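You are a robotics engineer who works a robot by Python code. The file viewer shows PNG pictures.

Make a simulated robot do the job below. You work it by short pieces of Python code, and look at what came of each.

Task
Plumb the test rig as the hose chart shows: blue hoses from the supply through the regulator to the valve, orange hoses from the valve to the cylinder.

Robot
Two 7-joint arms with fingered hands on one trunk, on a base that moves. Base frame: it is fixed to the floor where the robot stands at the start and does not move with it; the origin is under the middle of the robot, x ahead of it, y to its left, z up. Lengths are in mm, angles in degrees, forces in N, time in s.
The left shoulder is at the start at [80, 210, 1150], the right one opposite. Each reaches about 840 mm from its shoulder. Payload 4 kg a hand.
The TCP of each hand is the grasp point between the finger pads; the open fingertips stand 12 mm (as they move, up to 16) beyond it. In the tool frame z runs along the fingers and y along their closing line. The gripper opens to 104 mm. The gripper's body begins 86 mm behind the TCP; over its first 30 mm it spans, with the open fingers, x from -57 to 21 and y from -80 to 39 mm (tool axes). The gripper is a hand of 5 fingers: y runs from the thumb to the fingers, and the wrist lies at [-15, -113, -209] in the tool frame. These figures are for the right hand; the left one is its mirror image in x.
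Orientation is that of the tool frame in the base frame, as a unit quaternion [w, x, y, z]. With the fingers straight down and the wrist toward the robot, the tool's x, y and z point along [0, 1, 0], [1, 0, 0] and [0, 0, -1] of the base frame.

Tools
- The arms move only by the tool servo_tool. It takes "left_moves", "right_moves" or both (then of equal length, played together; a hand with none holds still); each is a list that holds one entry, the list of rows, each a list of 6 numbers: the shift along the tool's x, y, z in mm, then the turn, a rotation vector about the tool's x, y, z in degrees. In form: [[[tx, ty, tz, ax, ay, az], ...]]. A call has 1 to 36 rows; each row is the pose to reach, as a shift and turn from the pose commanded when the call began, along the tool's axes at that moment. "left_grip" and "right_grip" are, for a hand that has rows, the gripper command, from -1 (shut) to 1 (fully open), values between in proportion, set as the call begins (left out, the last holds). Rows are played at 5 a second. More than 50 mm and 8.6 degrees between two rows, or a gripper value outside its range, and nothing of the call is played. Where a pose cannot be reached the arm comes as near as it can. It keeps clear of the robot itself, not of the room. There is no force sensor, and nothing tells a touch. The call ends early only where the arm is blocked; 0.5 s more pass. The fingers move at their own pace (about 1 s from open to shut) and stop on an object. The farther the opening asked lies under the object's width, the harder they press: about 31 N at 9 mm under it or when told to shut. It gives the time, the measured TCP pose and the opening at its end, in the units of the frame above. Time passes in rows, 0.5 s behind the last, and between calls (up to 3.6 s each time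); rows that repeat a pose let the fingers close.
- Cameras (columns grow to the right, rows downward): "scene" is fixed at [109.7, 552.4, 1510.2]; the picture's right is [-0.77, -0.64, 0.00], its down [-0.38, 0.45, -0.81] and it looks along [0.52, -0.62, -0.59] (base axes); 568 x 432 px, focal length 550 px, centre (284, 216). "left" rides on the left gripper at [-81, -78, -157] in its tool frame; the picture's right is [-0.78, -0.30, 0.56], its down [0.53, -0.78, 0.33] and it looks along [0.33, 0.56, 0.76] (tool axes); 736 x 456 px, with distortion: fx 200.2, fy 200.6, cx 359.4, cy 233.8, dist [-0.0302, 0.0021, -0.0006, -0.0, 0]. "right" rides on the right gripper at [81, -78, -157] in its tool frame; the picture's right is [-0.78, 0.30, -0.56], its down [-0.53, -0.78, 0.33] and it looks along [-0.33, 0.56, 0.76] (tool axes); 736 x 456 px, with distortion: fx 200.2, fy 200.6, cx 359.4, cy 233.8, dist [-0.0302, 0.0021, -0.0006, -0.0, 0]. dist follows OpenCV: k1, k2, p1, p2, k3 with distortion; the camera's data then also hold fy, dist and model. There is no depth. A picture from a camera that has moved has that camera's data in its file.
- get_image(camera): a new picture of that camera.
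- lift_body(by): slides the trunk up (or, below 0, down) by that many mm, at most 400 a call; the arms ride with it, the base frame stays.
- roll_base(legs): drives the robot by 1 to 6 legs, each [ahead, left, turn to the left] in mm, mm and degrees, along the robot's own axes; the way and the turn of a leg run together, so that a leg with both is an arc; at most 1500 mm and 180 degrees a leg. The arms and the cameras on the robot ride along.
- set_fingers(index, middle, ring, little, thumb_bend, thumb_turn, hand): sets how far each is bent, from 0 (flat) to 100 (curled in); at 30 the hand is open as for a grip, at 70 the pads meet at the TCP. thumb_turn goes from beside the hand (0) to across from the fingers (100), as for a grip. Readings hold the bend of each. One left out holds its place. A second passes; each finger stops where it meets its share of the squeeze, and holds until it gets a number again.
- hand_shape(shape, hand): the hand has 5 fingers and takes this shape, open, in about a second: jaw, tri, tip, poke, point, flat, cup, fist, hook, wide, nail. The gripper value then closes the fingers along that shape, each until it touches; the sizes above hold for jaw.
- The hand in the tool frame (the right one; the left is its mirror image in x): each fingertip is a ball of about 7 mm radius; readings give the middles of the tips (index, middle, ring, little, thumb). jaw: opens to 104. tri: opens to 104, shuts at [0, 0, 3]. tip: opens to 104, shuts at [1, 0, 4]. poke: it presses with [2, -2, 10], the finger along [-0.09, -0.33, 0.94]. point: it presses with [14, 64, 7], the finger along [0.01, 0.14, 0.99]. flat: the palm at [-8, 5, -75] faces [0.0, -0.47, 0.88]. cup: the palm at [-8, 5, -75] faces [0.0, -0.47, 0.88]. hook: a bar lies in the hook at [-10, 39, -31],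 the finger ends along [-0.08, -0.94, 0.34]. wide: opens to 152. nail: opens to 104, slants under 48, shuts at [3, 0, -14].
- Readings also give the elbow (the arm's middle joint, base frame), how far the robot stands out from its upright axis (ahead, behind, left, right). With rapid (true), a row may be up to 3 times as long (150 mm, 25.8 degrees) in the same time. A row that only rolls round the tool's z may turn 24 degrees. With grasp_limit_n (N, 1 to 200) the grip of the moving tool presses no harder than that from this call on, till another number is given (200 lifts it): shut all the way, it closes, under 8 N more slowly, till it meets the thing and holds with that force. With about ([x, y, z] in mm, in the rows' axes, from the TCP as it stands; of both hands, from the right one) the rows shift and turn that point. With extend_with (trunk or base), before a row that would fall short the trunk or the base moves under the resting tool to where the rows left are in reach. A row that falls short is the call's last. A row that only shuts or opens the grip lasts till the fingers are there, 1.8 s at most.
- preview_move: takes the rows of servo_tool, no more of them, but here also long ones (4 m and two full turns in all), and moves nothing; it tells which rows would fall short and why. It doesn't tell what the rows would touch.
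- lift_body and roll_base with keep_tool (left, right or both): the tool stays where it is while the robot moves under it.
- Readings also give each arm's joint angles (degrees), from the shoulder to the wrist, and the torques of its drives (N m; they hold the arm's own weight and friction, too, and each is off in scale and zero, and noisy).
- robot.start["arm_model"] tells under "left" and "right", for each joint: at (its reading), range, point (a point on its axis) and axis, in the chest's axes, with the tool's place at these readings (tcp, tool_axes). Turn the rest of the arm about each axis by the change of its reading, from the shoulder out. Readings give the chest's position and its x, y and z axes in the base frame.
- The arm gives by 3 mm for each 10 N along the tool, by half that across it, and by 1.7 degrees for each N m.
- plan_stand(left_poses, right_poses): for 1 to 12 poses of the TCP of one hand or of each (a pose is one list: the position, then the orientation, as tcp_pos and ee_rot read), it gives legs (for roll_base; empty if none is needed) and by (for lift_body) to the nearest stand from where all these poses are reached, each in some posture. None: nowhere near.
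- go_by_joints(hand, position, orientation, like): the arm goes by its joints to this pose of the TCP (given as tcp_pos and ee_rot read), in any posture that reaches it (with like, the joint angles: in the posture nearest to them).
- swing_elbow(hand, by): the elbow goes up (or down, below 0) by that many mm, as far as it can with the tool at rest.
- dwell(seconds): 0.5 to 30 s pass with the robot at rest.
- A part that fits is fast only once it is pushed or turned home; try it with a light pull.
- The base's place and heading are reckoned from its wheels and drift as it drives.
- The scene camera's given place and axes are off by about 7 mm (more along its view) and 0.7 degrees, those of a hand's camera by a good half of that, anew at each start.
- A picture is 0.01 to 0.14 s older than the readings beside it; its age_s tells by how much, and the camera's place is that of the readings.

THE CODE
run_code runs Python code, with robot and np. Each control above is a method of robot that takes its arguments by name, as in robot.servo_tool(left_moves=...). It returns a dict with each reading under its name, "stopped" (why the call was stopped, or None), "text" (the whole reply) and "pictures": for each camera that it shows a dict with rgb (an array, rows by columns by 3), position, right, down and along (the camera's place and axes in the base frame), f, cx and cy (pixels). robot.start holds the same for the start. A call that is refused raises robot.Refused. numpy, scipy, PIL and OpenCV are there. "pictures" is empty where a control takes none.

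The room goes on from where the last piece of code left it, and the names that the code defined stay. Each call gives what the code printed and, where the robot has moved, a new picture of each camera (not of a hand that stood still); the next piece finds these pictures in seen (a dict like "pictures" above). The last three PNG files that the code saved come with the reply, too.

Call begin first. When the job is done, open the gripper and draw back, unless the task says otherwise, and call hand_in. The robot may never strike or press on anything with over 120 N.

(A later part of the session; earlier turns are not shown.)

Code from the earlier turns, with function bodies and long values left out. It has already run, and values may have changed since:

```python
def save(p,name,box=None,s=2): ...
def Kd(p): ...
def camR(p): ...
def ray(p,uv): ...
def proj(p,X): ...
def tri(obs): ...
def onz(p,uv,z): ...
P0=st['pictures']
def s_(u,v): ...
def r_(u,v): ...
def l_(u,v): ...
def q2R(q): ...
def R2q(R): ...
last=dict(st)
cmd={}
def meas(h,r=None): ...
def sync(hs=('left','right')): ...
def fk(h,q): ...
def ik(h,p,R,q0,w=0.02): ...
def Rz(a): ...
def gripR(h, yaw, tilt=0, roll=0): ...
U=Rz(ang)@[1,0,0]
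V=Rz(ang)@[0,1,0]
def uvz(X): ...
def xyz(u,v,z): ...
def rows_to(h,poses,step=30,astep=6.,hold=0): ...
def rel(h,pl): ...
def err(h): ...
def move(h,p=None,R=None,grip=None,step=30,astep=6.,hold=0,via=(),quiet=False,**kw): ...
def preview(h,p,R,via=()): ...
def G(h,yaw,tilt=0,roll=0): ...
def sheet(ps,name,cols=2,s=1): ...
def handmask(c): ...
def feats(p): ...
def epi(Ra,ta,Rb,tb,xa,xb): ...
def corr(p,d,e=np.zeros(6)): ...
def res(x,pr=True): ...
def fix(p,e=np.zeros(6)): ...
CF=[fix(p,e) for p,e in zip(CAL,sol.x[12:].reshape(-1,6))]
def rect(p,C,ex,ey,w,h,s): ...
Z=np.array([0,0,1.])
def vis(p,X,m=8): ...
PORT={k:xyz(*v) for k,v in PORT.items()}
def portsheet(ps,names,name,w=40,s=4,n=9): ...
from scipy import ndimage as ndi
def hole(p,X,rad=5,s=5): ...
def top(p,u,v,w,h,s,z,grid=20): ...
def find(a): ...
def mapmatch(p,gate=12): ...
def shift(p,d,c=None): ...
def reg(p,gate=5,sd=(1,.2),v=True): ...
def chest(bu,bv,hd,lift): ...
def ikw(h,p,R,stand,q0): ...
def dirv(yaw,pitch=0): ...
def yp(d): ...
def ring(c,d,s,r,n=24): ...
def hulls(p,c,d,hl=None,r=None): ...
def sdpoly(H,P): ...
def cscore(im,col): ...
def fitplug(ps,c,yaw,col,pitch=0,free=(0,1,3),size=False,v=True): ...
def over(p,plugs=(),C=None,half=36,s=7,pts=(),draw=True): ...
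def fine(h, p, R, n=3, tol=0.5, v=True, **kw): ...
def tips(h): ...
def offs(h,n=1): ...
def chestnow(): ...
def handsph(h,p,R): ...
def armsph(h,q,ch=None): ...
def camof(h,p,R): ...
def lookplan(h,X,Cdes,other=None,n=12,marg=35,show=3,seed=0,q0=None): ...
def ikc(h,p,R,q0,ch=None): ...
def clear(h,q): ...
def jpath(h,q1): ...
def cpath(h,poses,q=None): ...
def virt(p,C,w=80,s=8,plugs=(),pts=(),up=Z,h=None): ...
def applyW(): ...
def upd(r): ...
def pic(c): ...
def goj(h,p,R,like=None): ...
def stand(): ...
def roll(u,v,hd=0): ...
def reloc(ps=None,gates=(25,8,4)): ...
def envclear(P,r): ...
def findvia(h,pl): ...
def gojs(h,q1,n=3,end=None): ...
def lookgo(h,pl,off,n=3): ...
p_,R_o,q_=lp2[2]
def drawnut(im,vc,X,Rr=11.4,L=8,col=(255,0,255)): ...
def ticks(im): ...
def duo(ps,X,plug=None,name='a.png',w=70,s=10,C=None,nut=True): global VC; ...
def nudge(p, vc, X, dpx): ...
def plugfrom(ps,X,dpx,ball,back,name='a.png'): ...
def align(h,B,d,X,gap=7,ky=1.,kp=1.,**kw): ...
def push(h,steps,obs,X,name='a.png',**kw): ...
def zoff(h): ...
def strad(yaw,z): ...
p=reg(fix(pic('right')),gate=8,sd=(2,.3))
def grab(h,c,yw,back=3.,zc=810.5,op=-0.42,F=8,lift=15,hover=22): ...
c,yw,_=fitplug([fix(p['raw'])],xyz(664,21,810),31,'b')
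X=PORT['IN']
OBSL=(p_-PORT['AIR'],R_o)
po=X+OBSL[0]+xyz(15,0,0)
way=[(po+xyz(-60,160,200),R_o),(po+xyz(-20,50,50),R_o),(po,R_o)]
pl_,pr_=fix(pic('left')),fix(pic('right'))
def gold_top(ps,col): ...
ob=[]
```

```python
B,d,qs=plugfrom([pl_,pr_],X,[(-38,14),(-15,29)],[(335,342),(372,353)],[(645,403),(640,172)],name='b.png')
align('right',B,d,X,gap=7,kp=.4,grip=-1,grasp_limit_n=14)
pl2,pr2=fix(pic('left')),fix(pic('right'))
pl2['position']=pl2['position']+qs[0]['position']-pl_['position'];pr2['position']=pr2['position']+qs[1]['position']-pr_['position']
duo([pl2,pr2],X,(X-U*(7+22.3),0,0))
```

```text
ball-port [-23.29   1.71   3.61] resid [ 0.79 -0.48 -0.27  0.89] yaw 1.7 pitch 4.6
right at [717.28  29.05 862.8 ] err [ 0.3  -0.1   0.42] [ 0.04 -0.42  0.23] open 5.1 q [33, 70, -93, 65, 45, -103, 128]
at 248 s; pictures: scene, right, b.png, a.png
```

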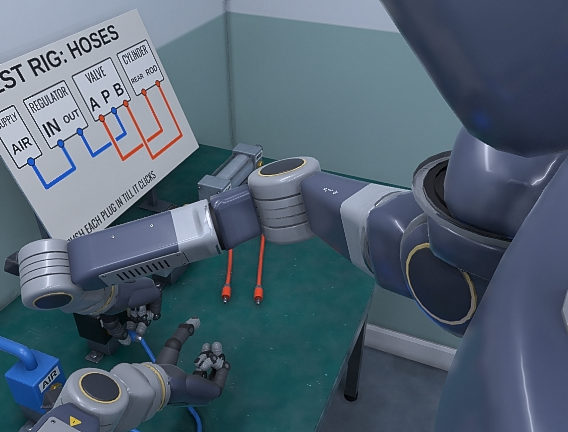

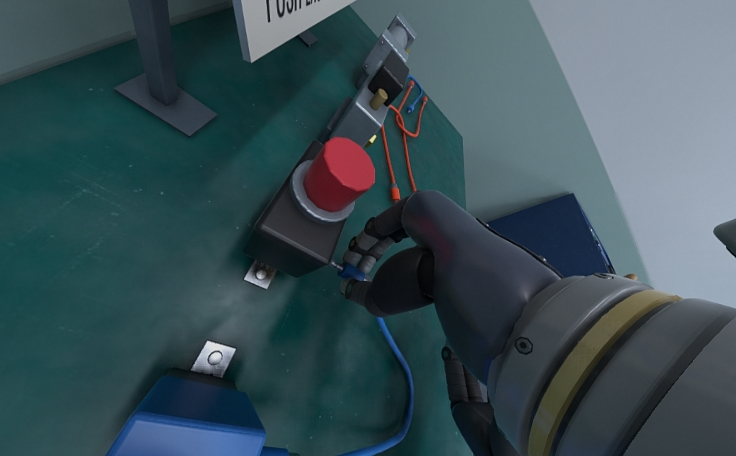

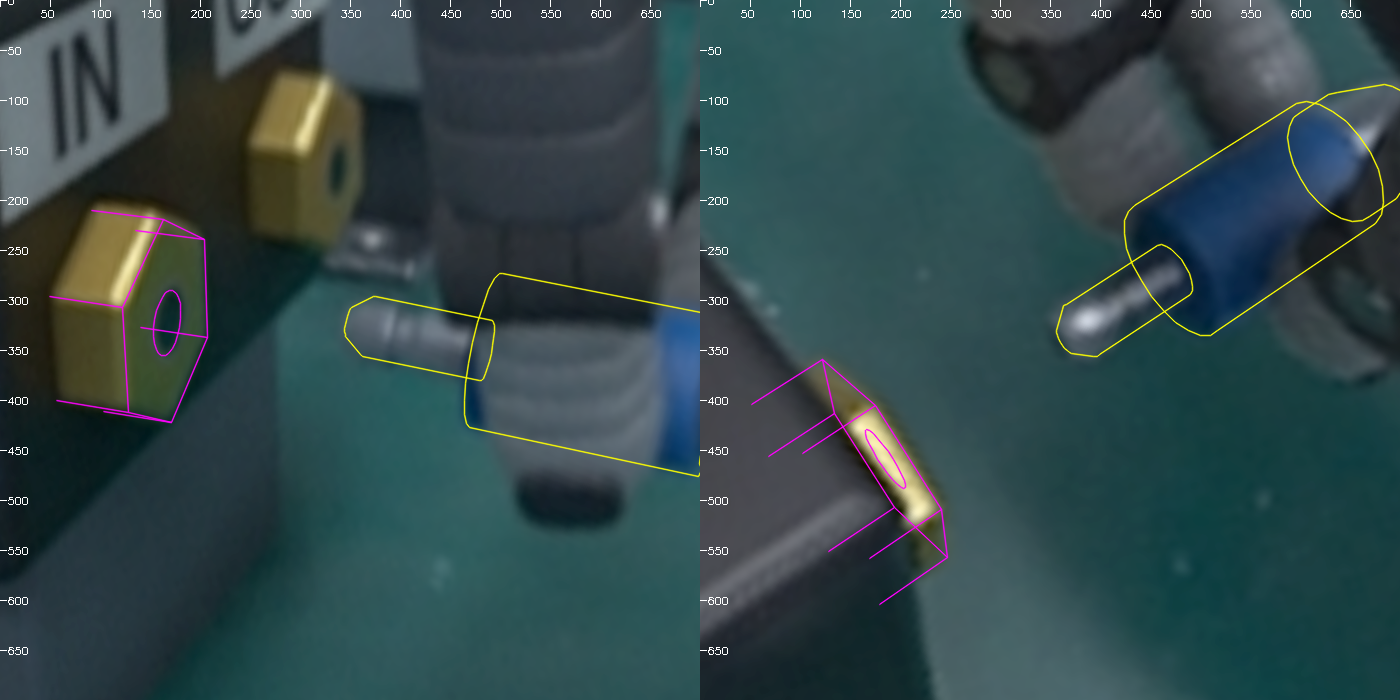

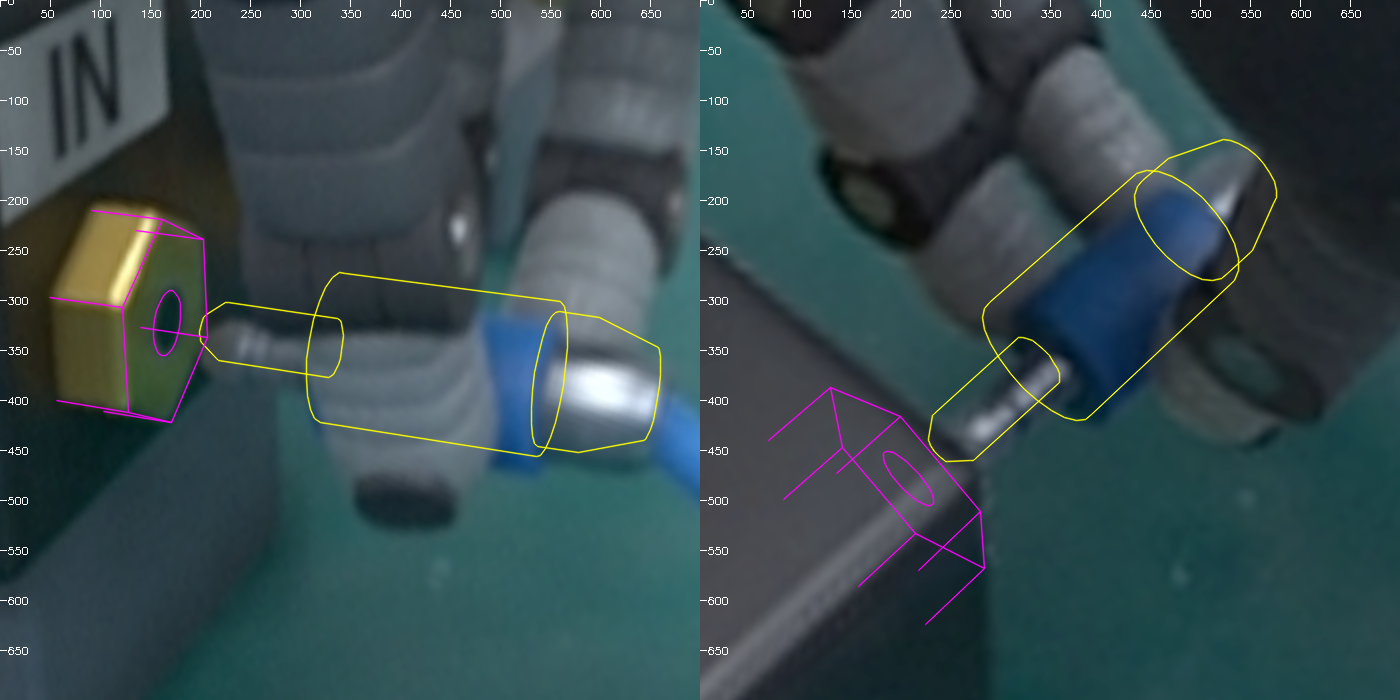

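```python
move('right',cmd['right'][0]+xyz(0,-.6,1.7),quiet=True,hold=0)
push('right',[7,4,4],'left',X)
```

```text
[723.99  28.54 864.08] err [ 0.56 -0.37  0.32] [ 0.14 -0.29  0.34] open 5.1 [0.2, 15.29, 2.07, 1.97, -0.89, -0.58, 0.17]
[727.99  28.54 864.08] err [-0.61 -1.04 -0.28] [ 0.11 -0.06  0.  ] open 5.1 [-0.38, 15.96, 2.13, 2.19, -1.02, 0.2, 0.29]
[731.99  28.54 864.08] err [-0.96 -1.43 -0.68] [-0.03  0.15  0.23] open 5.1 [-1.24, 17.33, 2.69, 1.43, -1.34, 0.79, 0.33]
at 251 s; pictures: scene, right, a.png
```

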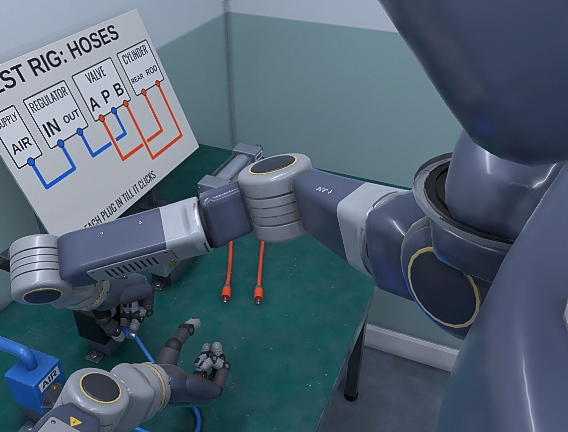

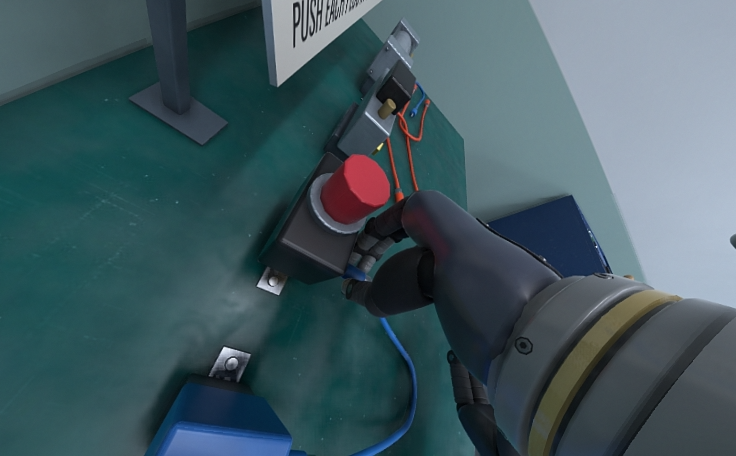

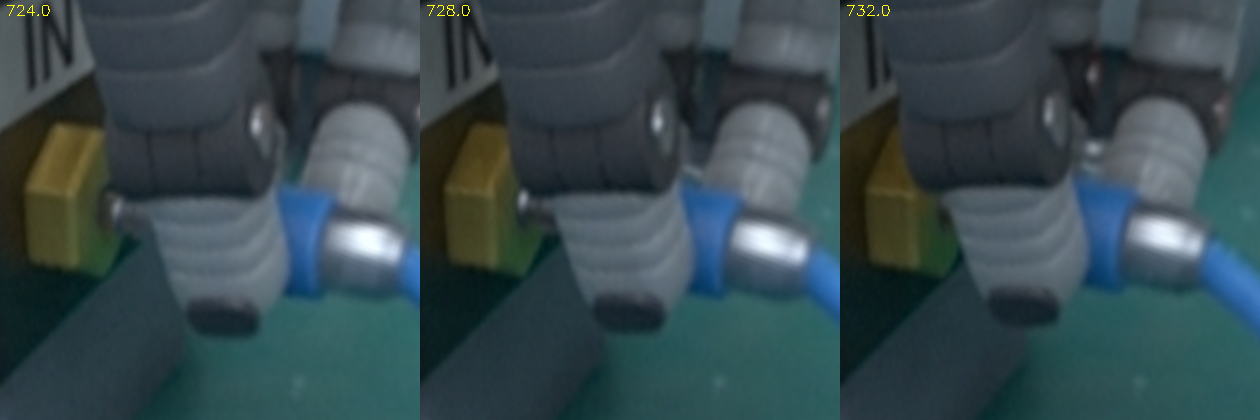

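```python
def regrip(h,X,u0,dz=-2.,F=22):
    v0,z0=uvz(cmd[h][0])[1:]
    move(h,cmd[h][0]-U*1.5,grip=-0.5,hold=4,quiet=True)
    move(h,xyz(u0,v0,z0+dz),step=4,hold=1,quiet=True)
    move(h,grip=-1,hold=6,grasp_limit_n=F)
    print(last[h+'_fingertips'],last[h+'_joint torques'])
regrip('right',X,718.5)
push('right',[3,3,3,2,2,2],'left',X)
```

```text
right at [717.91  29.38 861.6 ] err [-0.59  0.83 -0.48] [-0.   -0.07  0.12] open 0.1 q [32, 70, -94, 64, 46, -103, 128]
[[6.5, 5.8, 5.3], [-6.8, 4.7, 3.7], [-25.3, -3.4, -65.7], [-37.0, -5.3, -71.2], [-0.8, -16.0, 3.6]] [-0.57, 15.9, 2.51, 2.61, -1.19, 0.52, 0.27]
[721.5   28.54 862.08] err [-5.05 -2.9  -1.48] [-0.18  0.37 -0.11] open 0.0 [-3.94, 18.06, 4.0, 2.57, -1.72, 2.0, 0.38]
[724.5   28.54 862.08] err [-5.51 -2.12 -1.38] [-0.19  0.48 -0.22] open 0.0 [-4.24, 19.7, 4.45, 2.63, -2.09, 2.99, 0.45]
[727.5   28.54 862.08] err [-7.72 -3.3  -0.98] [-0.21  0.59 -0.23] open 0.0 [-4.4, 21.37, 4.28, 2.06, -2.56, 3.69, 0.54]
[729.5   28.54 862.08] err [-5.24 -3.01 -1.58] [-0.31  0.47 -0.22] open 0.0 [-4.2, 19.47, 3.85, 3.37, -1.95, 3.19, 0.57]
[731.5   28.54 862.08] err [-7.05 -3.06 -1.48] [-0.31  0.47 -0.22] open 0.0 [-5.47, 20.53, 4.79, 2.41, -2.11, 3.36, 0.53]
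[733.5   28.54 862.08] err [-6.55 -3.1  -0.28] [-0.22  0.71 -0.23] open 0.0 [-4.79, 21.92, 4.44, 2.16, -2.74, 4.35, 0.62]
at 261 s; pictures: scene, right, a.png
```

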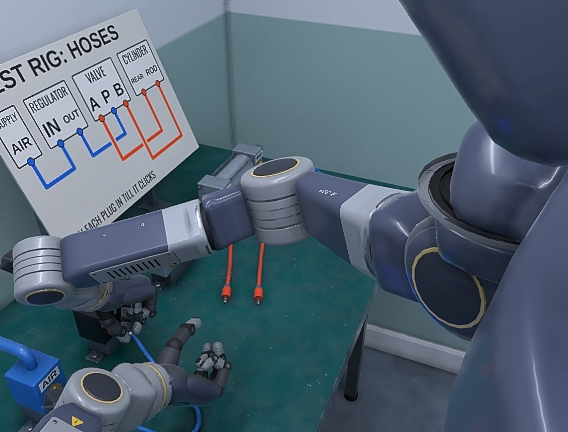

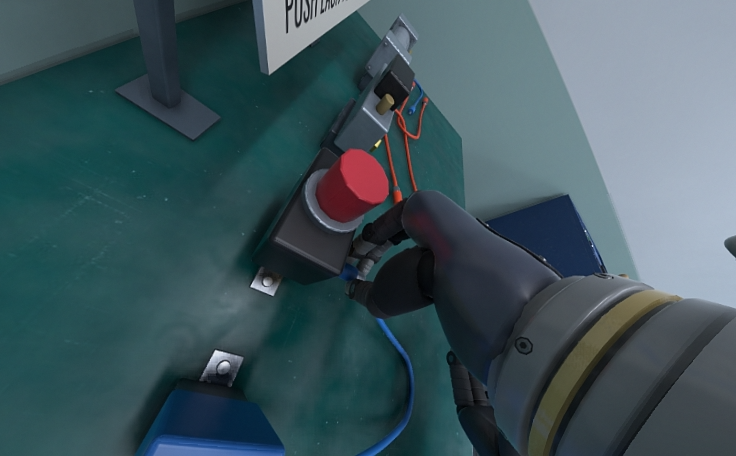

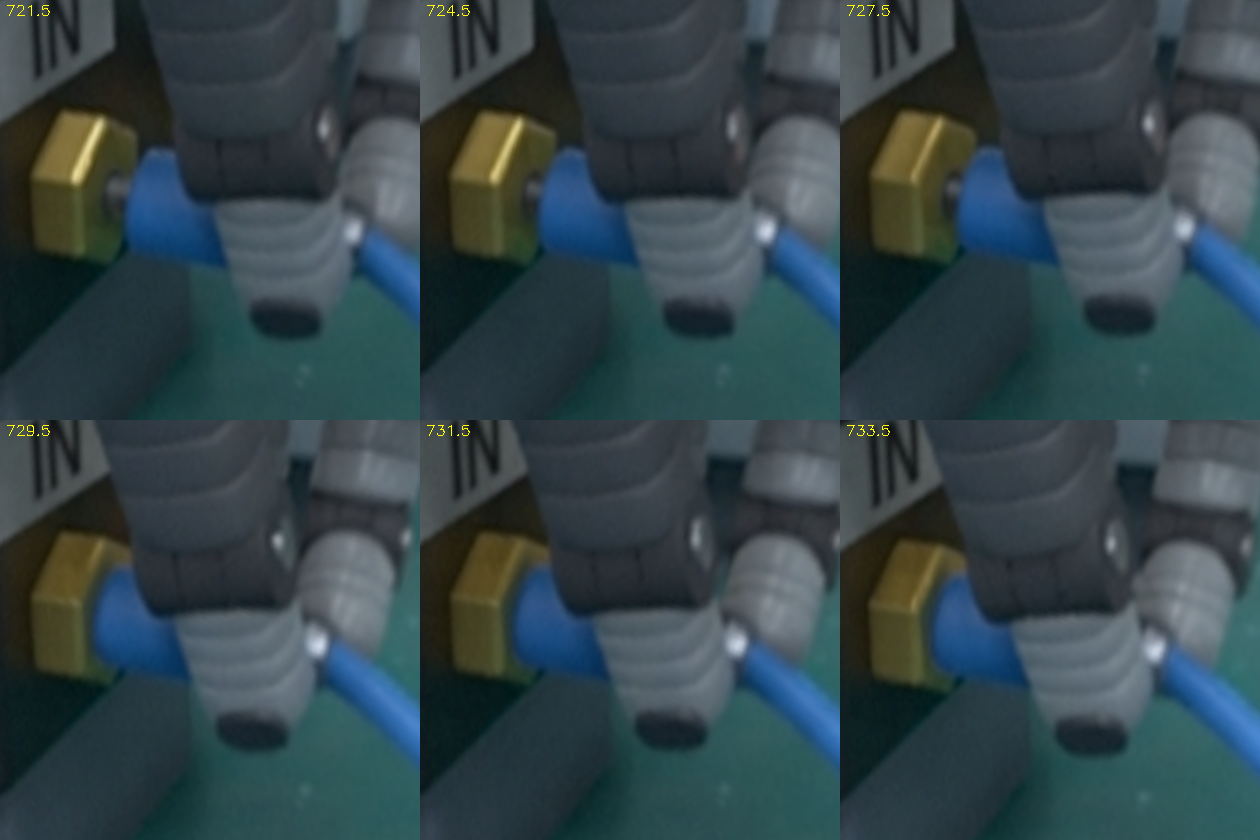

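```python
move('right',cmd['right'][0]-V*2,quiet=True)
push('right',[-10,-3,-2],'left',X)
def letgo(h,du=4):
    move(h,cmd[h][0]+U*du,step=3,quiet=True)
    move(h,grip=-0.5,hold=4,quiet=True)
    move(h,cmd[h][0]-U*20+Z*35,step=8,hold=1,via=[(cmd[h][0]+Z*15-U*2,cmd[h][1])])
letgo('right')
ql=fix(pic('left'));ql['position']=ql['position']+qs[0]['position']-pl_['position'];duo([ql],X,(X-U*11.1,0,0),'b.png')
```

```text
[723.5   26.54 862.08] err [ 1.64  0.5  -1.08] [ 0.11 -0.06  0.11] open 0.0 [-0.35, 14.25, 2.14, 3.32, -0.51, -0.86, 0.17]
[720.5   26.54 862.08] err [3.55 0.   0.02] [ 0.12 -0.17  0.11] open 0.0 [1.12, 13.06, 2.0, 3.17, -0.34, -2.16, 0.12]
[718.5   26.54 862.08] err [ 3.16  0.74 -0.38] [ 0.14 -0.29  0.12] open 0.0 [0.75, 12.47, 1.68, 3.37, 0.16, -2.74, -0.04]
right at [702.29  25.19 898.2 ] err [-0.21 -1.36  1.12] [ 0.12 -0.17  0.11] open 25.8 q [36, 73, -92, 72, 47, -108, 128]
at 269 s; pictures: scene, right, a.png, b.png
```

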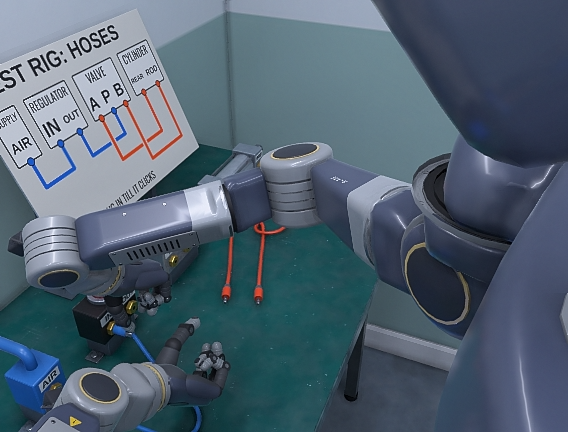

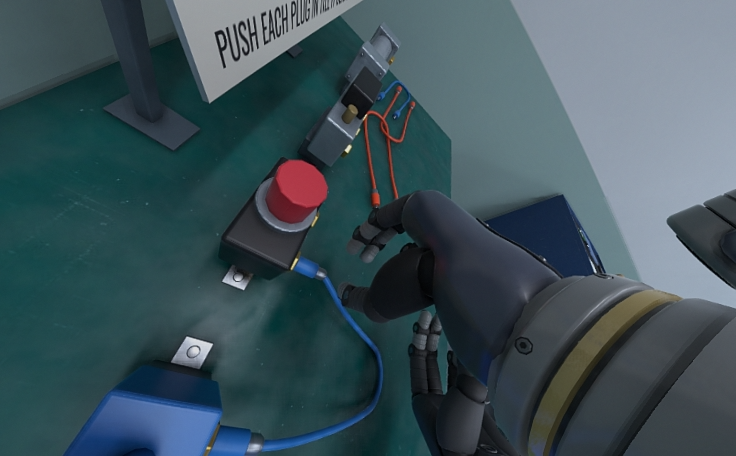

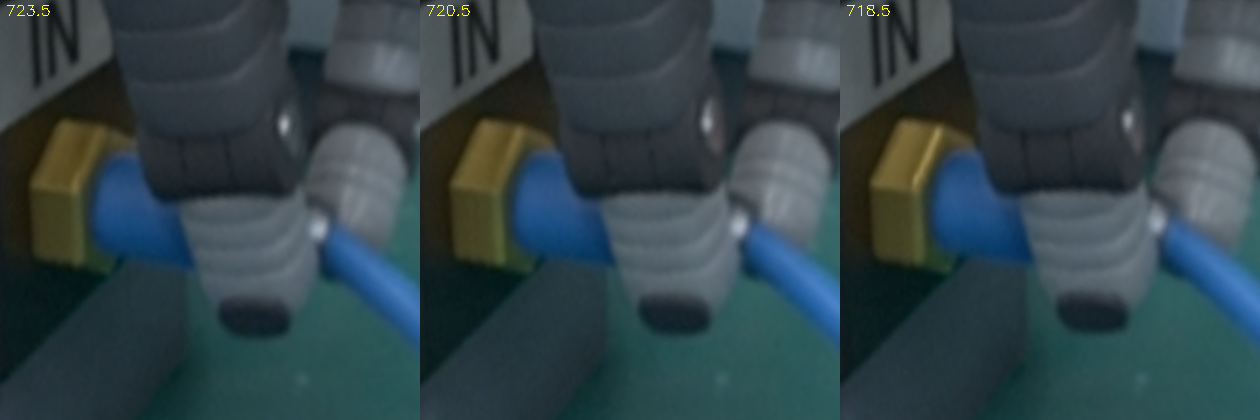

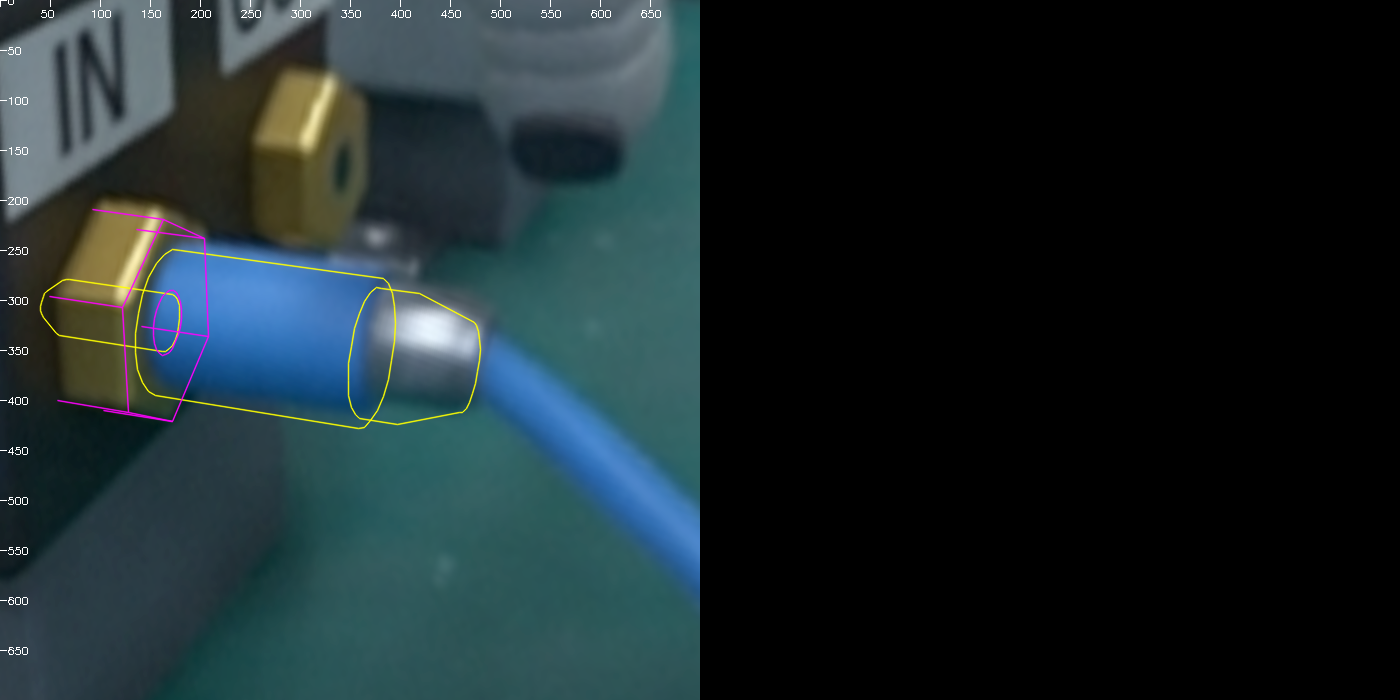

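```python
for w in way[1::-1]:
    assert move('left',*w,step=35,quiet=True)
assert move('right',xyz(640,60,980),G('right',70),via=[(xyz(670,30,930),G('right',10))],grip=-0.42,step=30)
pk=xyz(540,480,1160);preview('left',pk,R_o);print(cpath('left',rows_to('left',[(pk,R_o)],40,10)))
assert move('left',pk,R_o,step=35);print(uvz(np.array(last['left_elbow'])))
roll(170,-60)
upd(robot.dwell(seconds=.5))
ps=reloc();print(uvz(meas('right')[0]),stand())
```

```text
right at [639.75  59.28 980.2 ] err [-0.25 -0.72  0.2 ] [ 0.32 -0.17  0.14] open 29.0 q [68, 84, -100, 116, 44, -72, 78]
every row is in reach
left fingertips at the last pose, as now bent (base frame): [[371.0, 620.0, 1134.0], [356.0, 614.0, 1141.0], [329.0, 668.0, 1175.0], [318.0, 670.0, 1180.0], [381.0, 628.0, 1184.0]]
(array([104.55,  45.07]), np.float64(0.0), [78, 97, -92, 104, -26, 75, -56])
left at [ 539.08  480.2  1159.3 ] err [-0.92  0.2  -0.7 ] [-0.18  0.13 -0.01] open 35.9 q [79, 96, -91, 105, -26, 75, -55]
[ 280.67  842.73 1283.5 ]
stand [170.81 -56.32   0.6 ]
reloc n [73, 166] d [0.03 6.77] 0.12 med 0.45
[ 641.64 -331.81  981.6 ] [170.98 -50.49   0.72]
at 281 s; pictures: scene, right, left
```

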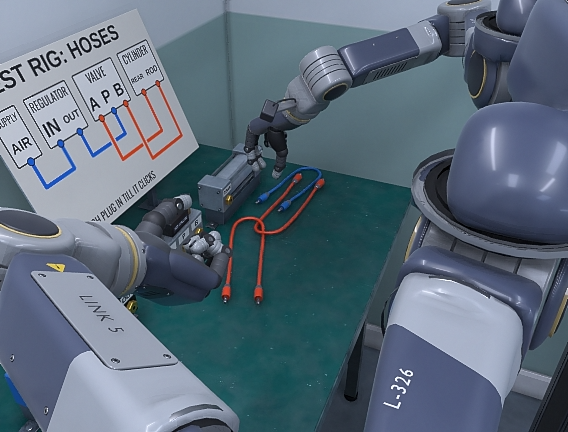

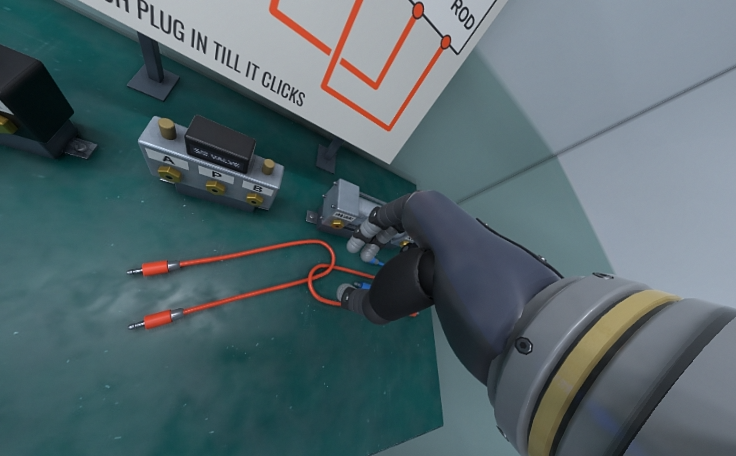

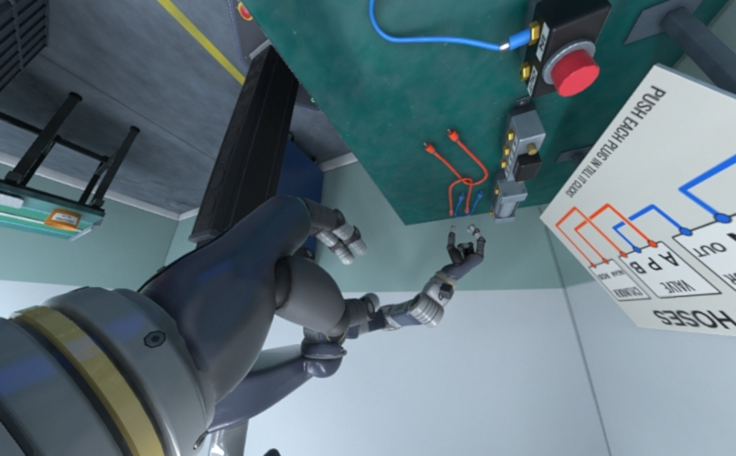

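```python
ERR={'left':[],'right':[]}
_move=move
def move(h,*a,**k):
    ok=_move(h,*a,**k);ERR[h].append(err(h)[0]);return ok
def zc(h,n=4):return 810.3-np.mean([e[2] for e in ERR[h][-n:]])
assert move('right',xyz(640,-200,900),G('right',100),step=30,hold=1)
assert move('right',xyz(645,-165,860),G('right',111),step=20,hold=2)
assert move('right',xyz(650,-158,845),G('right',111),step=20,hold=2)
p=fix(pic('right'));c,yw,_=fitplug([p],xyz(650.6,-156,810),111,'o')
grab.col='o';print(zc('right',3));grab('right',c,yw,back=2.5,zc=zc('right',3))
```

```text
right at [ 639.43 -201.06  900.4 ] err [-0.57 -1.06  0.4 ] [-0.31 -0.08  0.25] open 29.0 q [53, 75, -111, 111, 32, -58, 68]
right at [ 645.51 -166.74  860.2 ] err [ 0.51 -1.74  0.2 ] [ 0.15  0.31 -0.09] open 29.0 q [48, 72, -116, 103, 31, -47, 62]
right at [ 649.95 -159.73  844.8 ] err [-0.05 -1.73 -0.2 ] [ 0.15  0.31 -0.09] open 29.0 q [46, 69, -116, 99, 29, -46, 62]
plug [ 649.9  -157.    810.    111.52    0.     11.1     7.6 ] rms 0.124
810.1666666666666
right at [ 652.11 -162.27  831.9 ] err [ 1.29 -2.95 -0.27] [-0.01  0.26 -0.1 ] open 29.0 q [46, 69, -117, 98, 29, -45, 62]
plug [ 648.4  -158.1   810.    111.16    0.     11.1     7.6 ] rms 0.109
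right at [ 650.86 -160.53  812.6 ] err [ 1.1  -0.43  2.43] [ 0.09  0.46 -0.02] open 29.5 q [46, 66, -118, 95, 26, -43, 62]
right at [ 648.56 -159.52  812.  ] err [-1.21  0.58  1.83] [0.04 0.62 0.14] open 7.7 q [45, 66, -118, 95, 26, -43, 62]
right at [ 648.55 -161.92  823.8 ] err [-1.21 -1.82 -1.37] [0.04 0.36 0.09] open 7.9 q [46, 67, -118, 97, 27, -44, 63]
[[9.0, 6.9, 3.5], [-8.3, 7.9, 3.6], [-25.5, -3.8, -65.9], [-36.8, -5.8, -70.5], [0.0, -16.7, 3.9]]
at 292 s; pictures: scene, right, a.png
```

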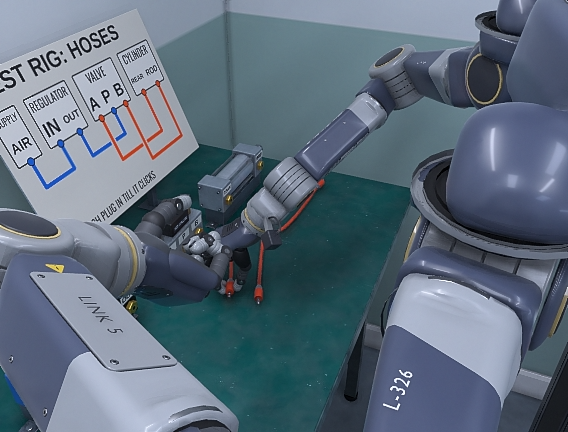

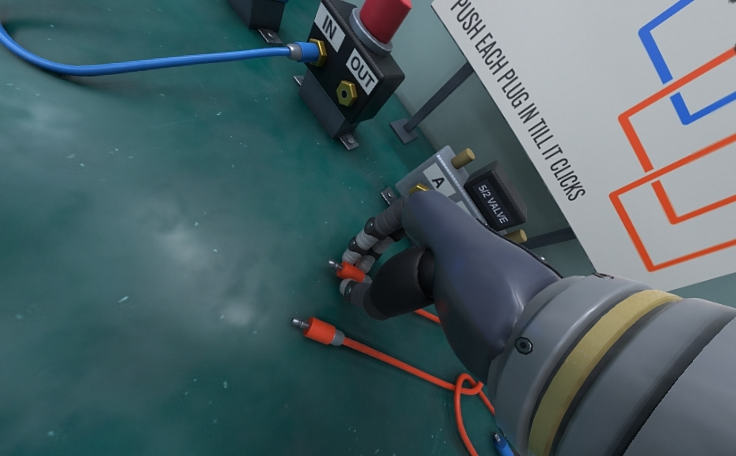

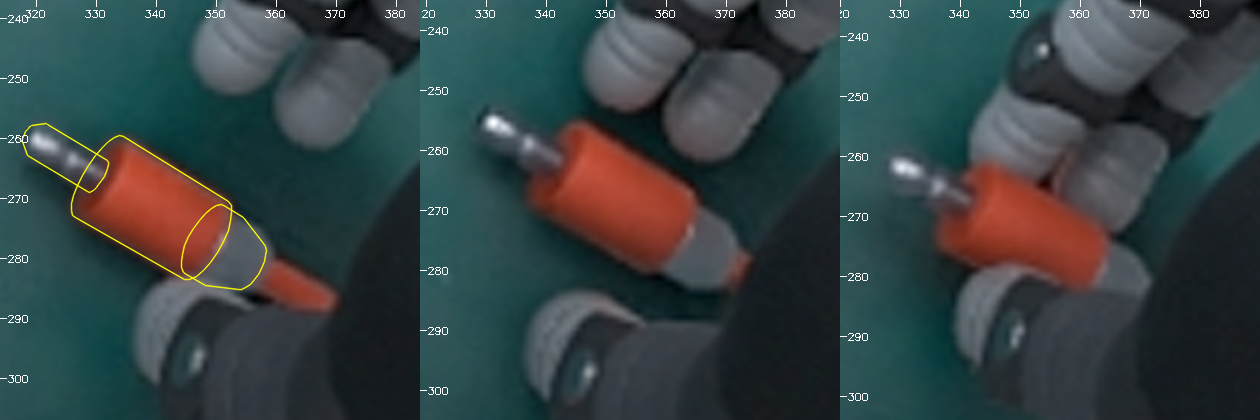

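```python
assert move('right',xyz(635,-200,900),G('right',108,10),step=12,astep=3)
assert move('right',xyz(620,-270,1020),G('right',100,35),step=12,astep=3,hold=2)
q=fix(pic('right'));ql=fix(pic('left'));sp=pic('scene');print(last['right_fingertips'])
sheet([over(q,C=meas('right')[0],half=35,s=9),virt(ql,xyz(630,-340,900),420,1.5)],'a.png')
```

```text
right at [ 634.27 -199.8   899.  ] err [-0.73  0.2  -1.  ] [-0.08  0.13  0.15] open 7.2 q [59, 80, -116, 108, 46, -36, 57]
right at [ 619.57 -271.22 1019.1 ] err [-0.43 -1.22 -0.9 ] [0.08 0.29 0.21] open 6.2 q [83, 88, -103, 107, 114, -35, 9]
[[9.9, 7.9, 3.9], [-8.3, 7.9, 3.6], [-25.5, -3.8, -65.9], [-36.8, -5.8, -70.5], [0.3, -16.8, 4.2]]
at 297 s; pictures: scene, right, a.png
```

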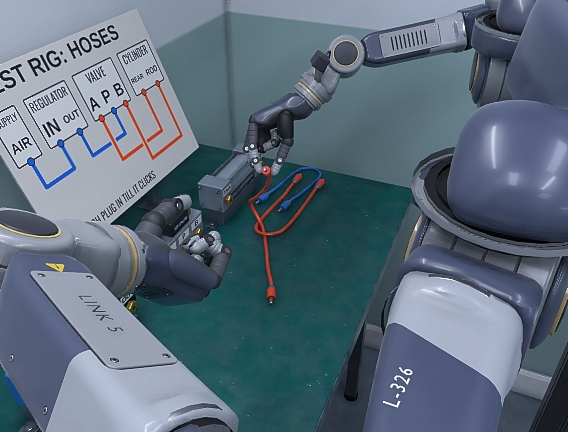

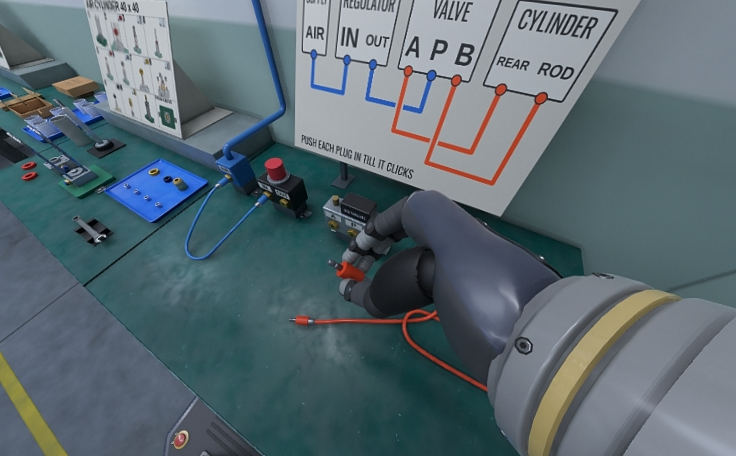

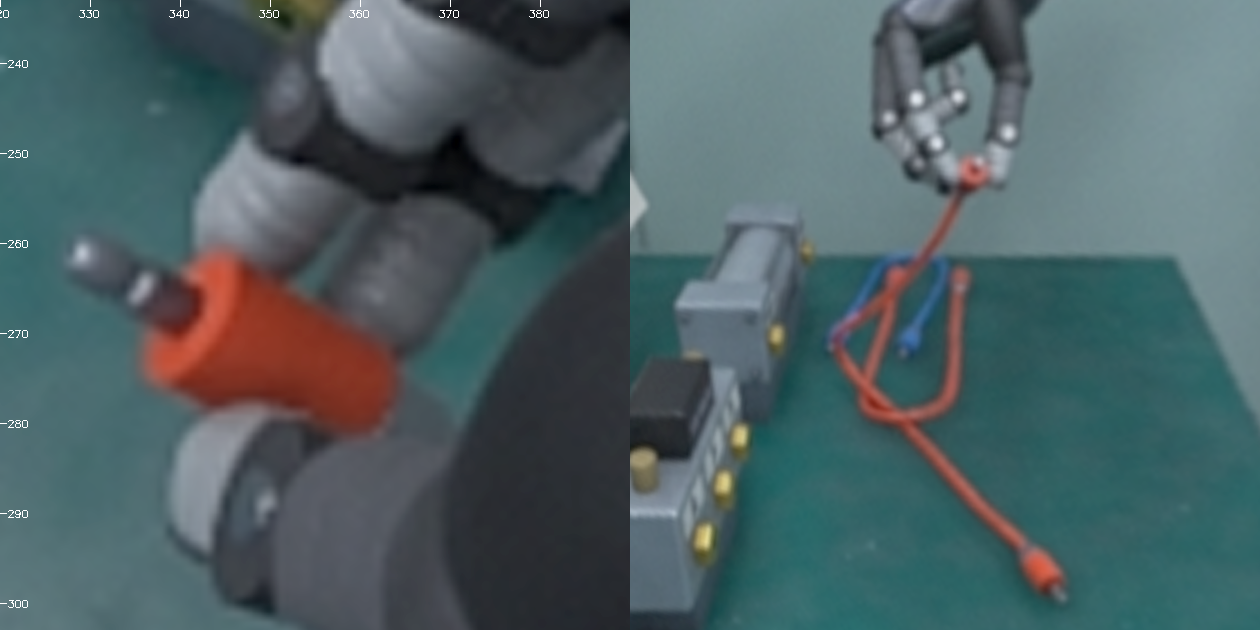

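```python
def lift(by):
    upd(robot.lift_body(by=float(by)));sync();print('chest z',last['chest position'][2])
print(uvz(np.array(last['right_elbow'])))
assert move('right',xyz(610,-340,1060),G('right',100,45),step=12,astep=3)
lift(60)
assert move('right',xyz(610,-390,1150),G('right',100,50),step=12,astep=3,hold=2)
print(uvz(np.array(last['right_elbow'])))
q=fix(pic('right'));ql=fix(pic('left'));sp=pic('scene');print(last['right_fingertips'])
sheet([over(sp,C=xyz(630,-370,930),half=105,s=3),virt(ql,xyz(630,-370,930),520,1.2)],'a.png')
```

```text
[ 273.69 -563.97 1241.6 ]
right at [ 609.24 -338.96 1058.7 ] err [-0.76  1.04 -1.3 ] [-0.3   0.31 -0.1 ] open 7.3 q [92, 83, -93, 96, 131, -55, -6]
chest z 1308.5
right at [ 611.86 -391.3  1150.  ] err [ 1.86 -1.3   0.  ] [-0.04 -0.14  0.39] open 7.3 q [92, 83, -88, 85, 138, -67, -11]
[ 226.51 -562.   1264.2 ]
[[8.3, 7.3, 4.1], [-8.3, 7.9, 3.6], [-25.0, -4.1, -65.2], [-36.8, -5.8, -70.5], [-1.1, -16.9, 3.3]]
at 303 s; pictures: scene, right, left, a.png
```

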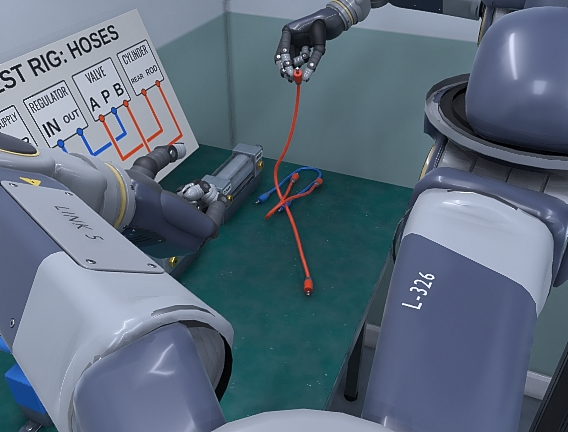

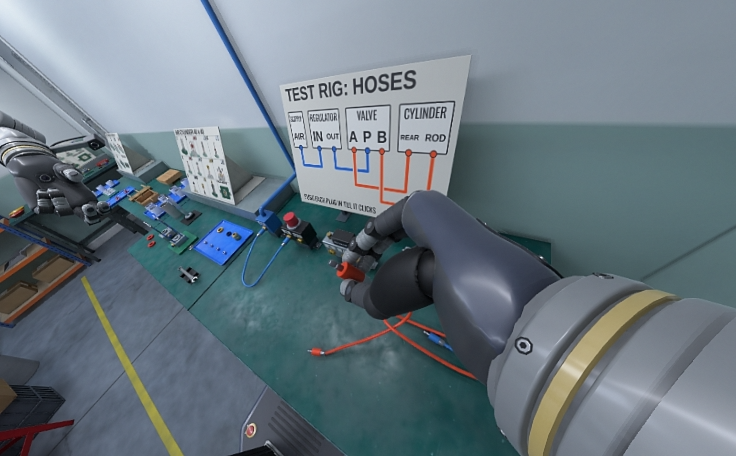

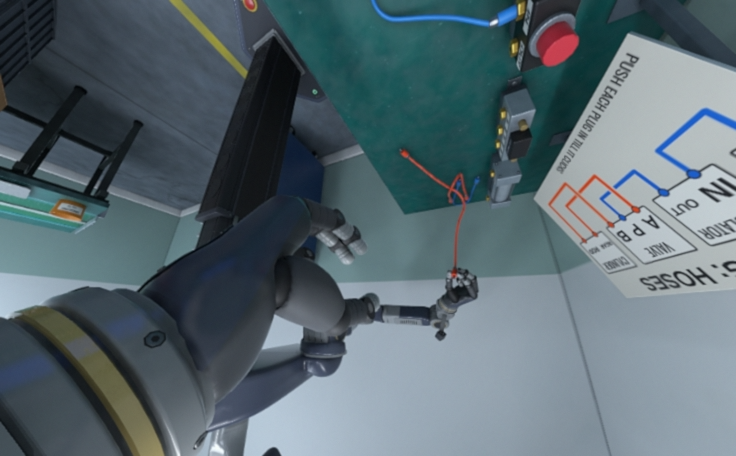

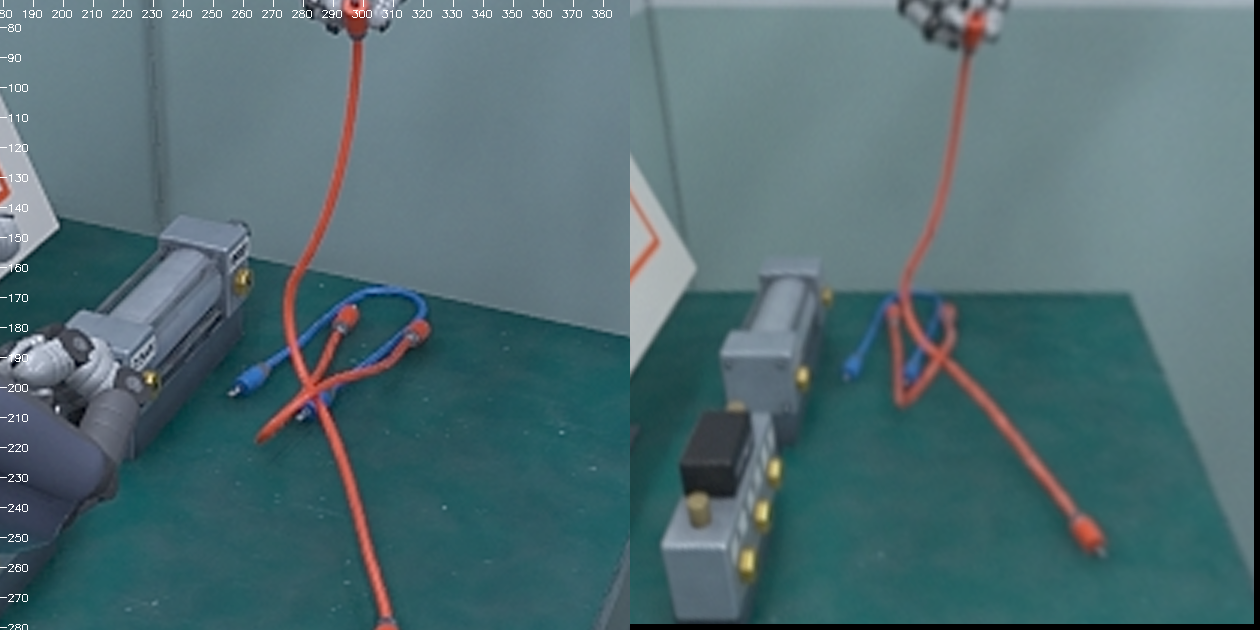

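```python
lift(70)
assert move('right',xyz(630,-420,1270),G('right',100,55),step=12,astep=3,hold=4)
print(uvz(np.array(last['right_elbow'])))
def peek(C=xyz(630,-370,930),w=520):
    q=fix(pic('right'));ql=fix(pic('left'));sp=pic('scene');print(last['right_fingertips'])
    sheet([over(sp,C=C,half=105,s=3),virt(ql,C,w,624/w)],'a.png')
peek()
```

```text
chest z 1375.1
right at [ 629.75 -419.35 1271.7 ] err [-0.25  0.65  1.7 ] [-0.25  0.09 -0.18] open 6.7 q [87, 84, -81, 73, 141, -77, -8]
[ 254.18 -562.82 1338.2 ]
[[8.3, 7.3, 4.1], [-8.3, 7.9, 3.6], [-25.0, -4.1, -65.2], [-36.8, -5.8, -70.5], [-1.0, -18.0, 3.8]]
at 306 s; pictures: scene, right, left, a.png
```

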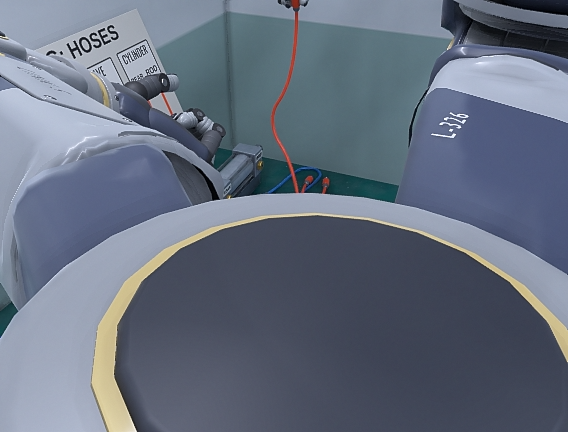

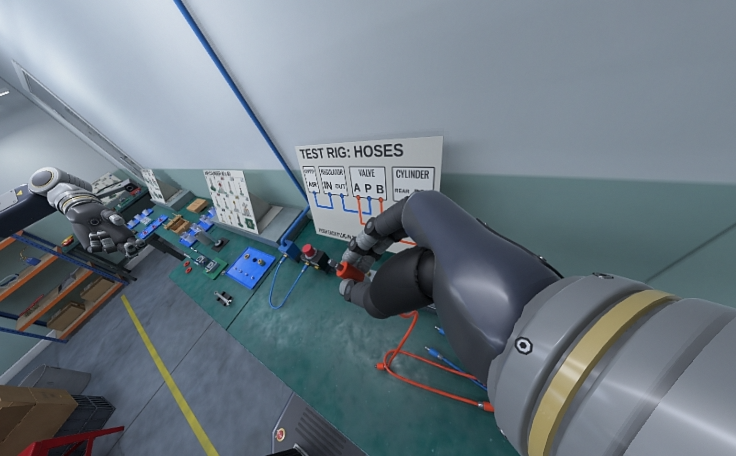

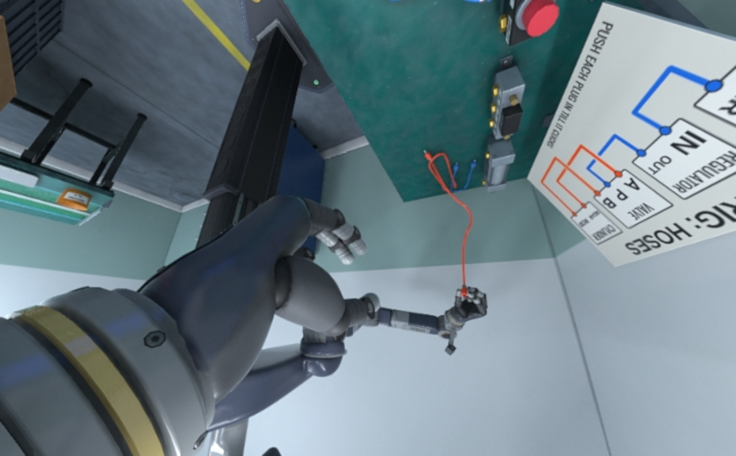

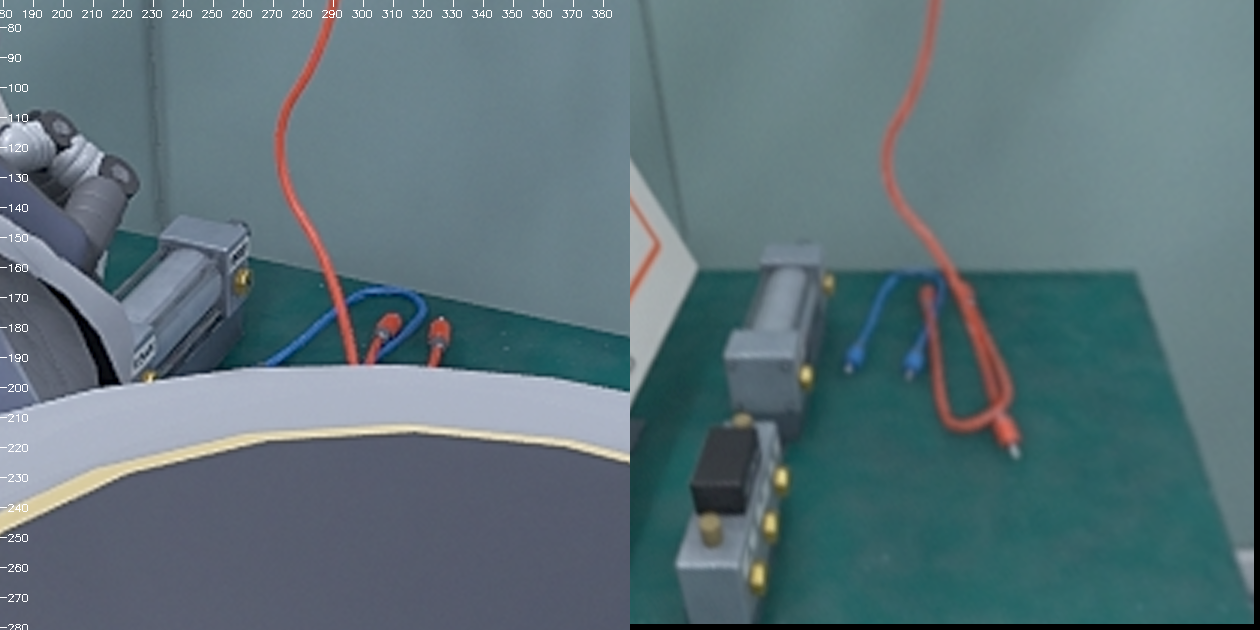

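```python
print(uvz(np.array(last['left_elbow'])),uvz(P0['scene']['position']))
assert move('right',xyz(620,-450,1345),G('right',100,55),step=8,astep=3,hold=6)
peek()
```

```text
[ 280.05  451.55 1405.9 ] [ 269.01  494.79 1510.2 ]
right at [ 619.39 -449.86 1347.1 ] err [-0.61  0.14  2.1 ] [ 0.06  0.31 -0.11] open 6.1 q [85, 88, -70, 66, 140, -88, -1]
[[8.3, 7.3, 4.1], [-8.7, 6.9, 3.9], [-25.0, -4.1, -65.2], [-36.8, -5.8, -70.5], [-1.0, -18.0, 3.8]]
at 310 s; pictures: scene, right, a.png
```

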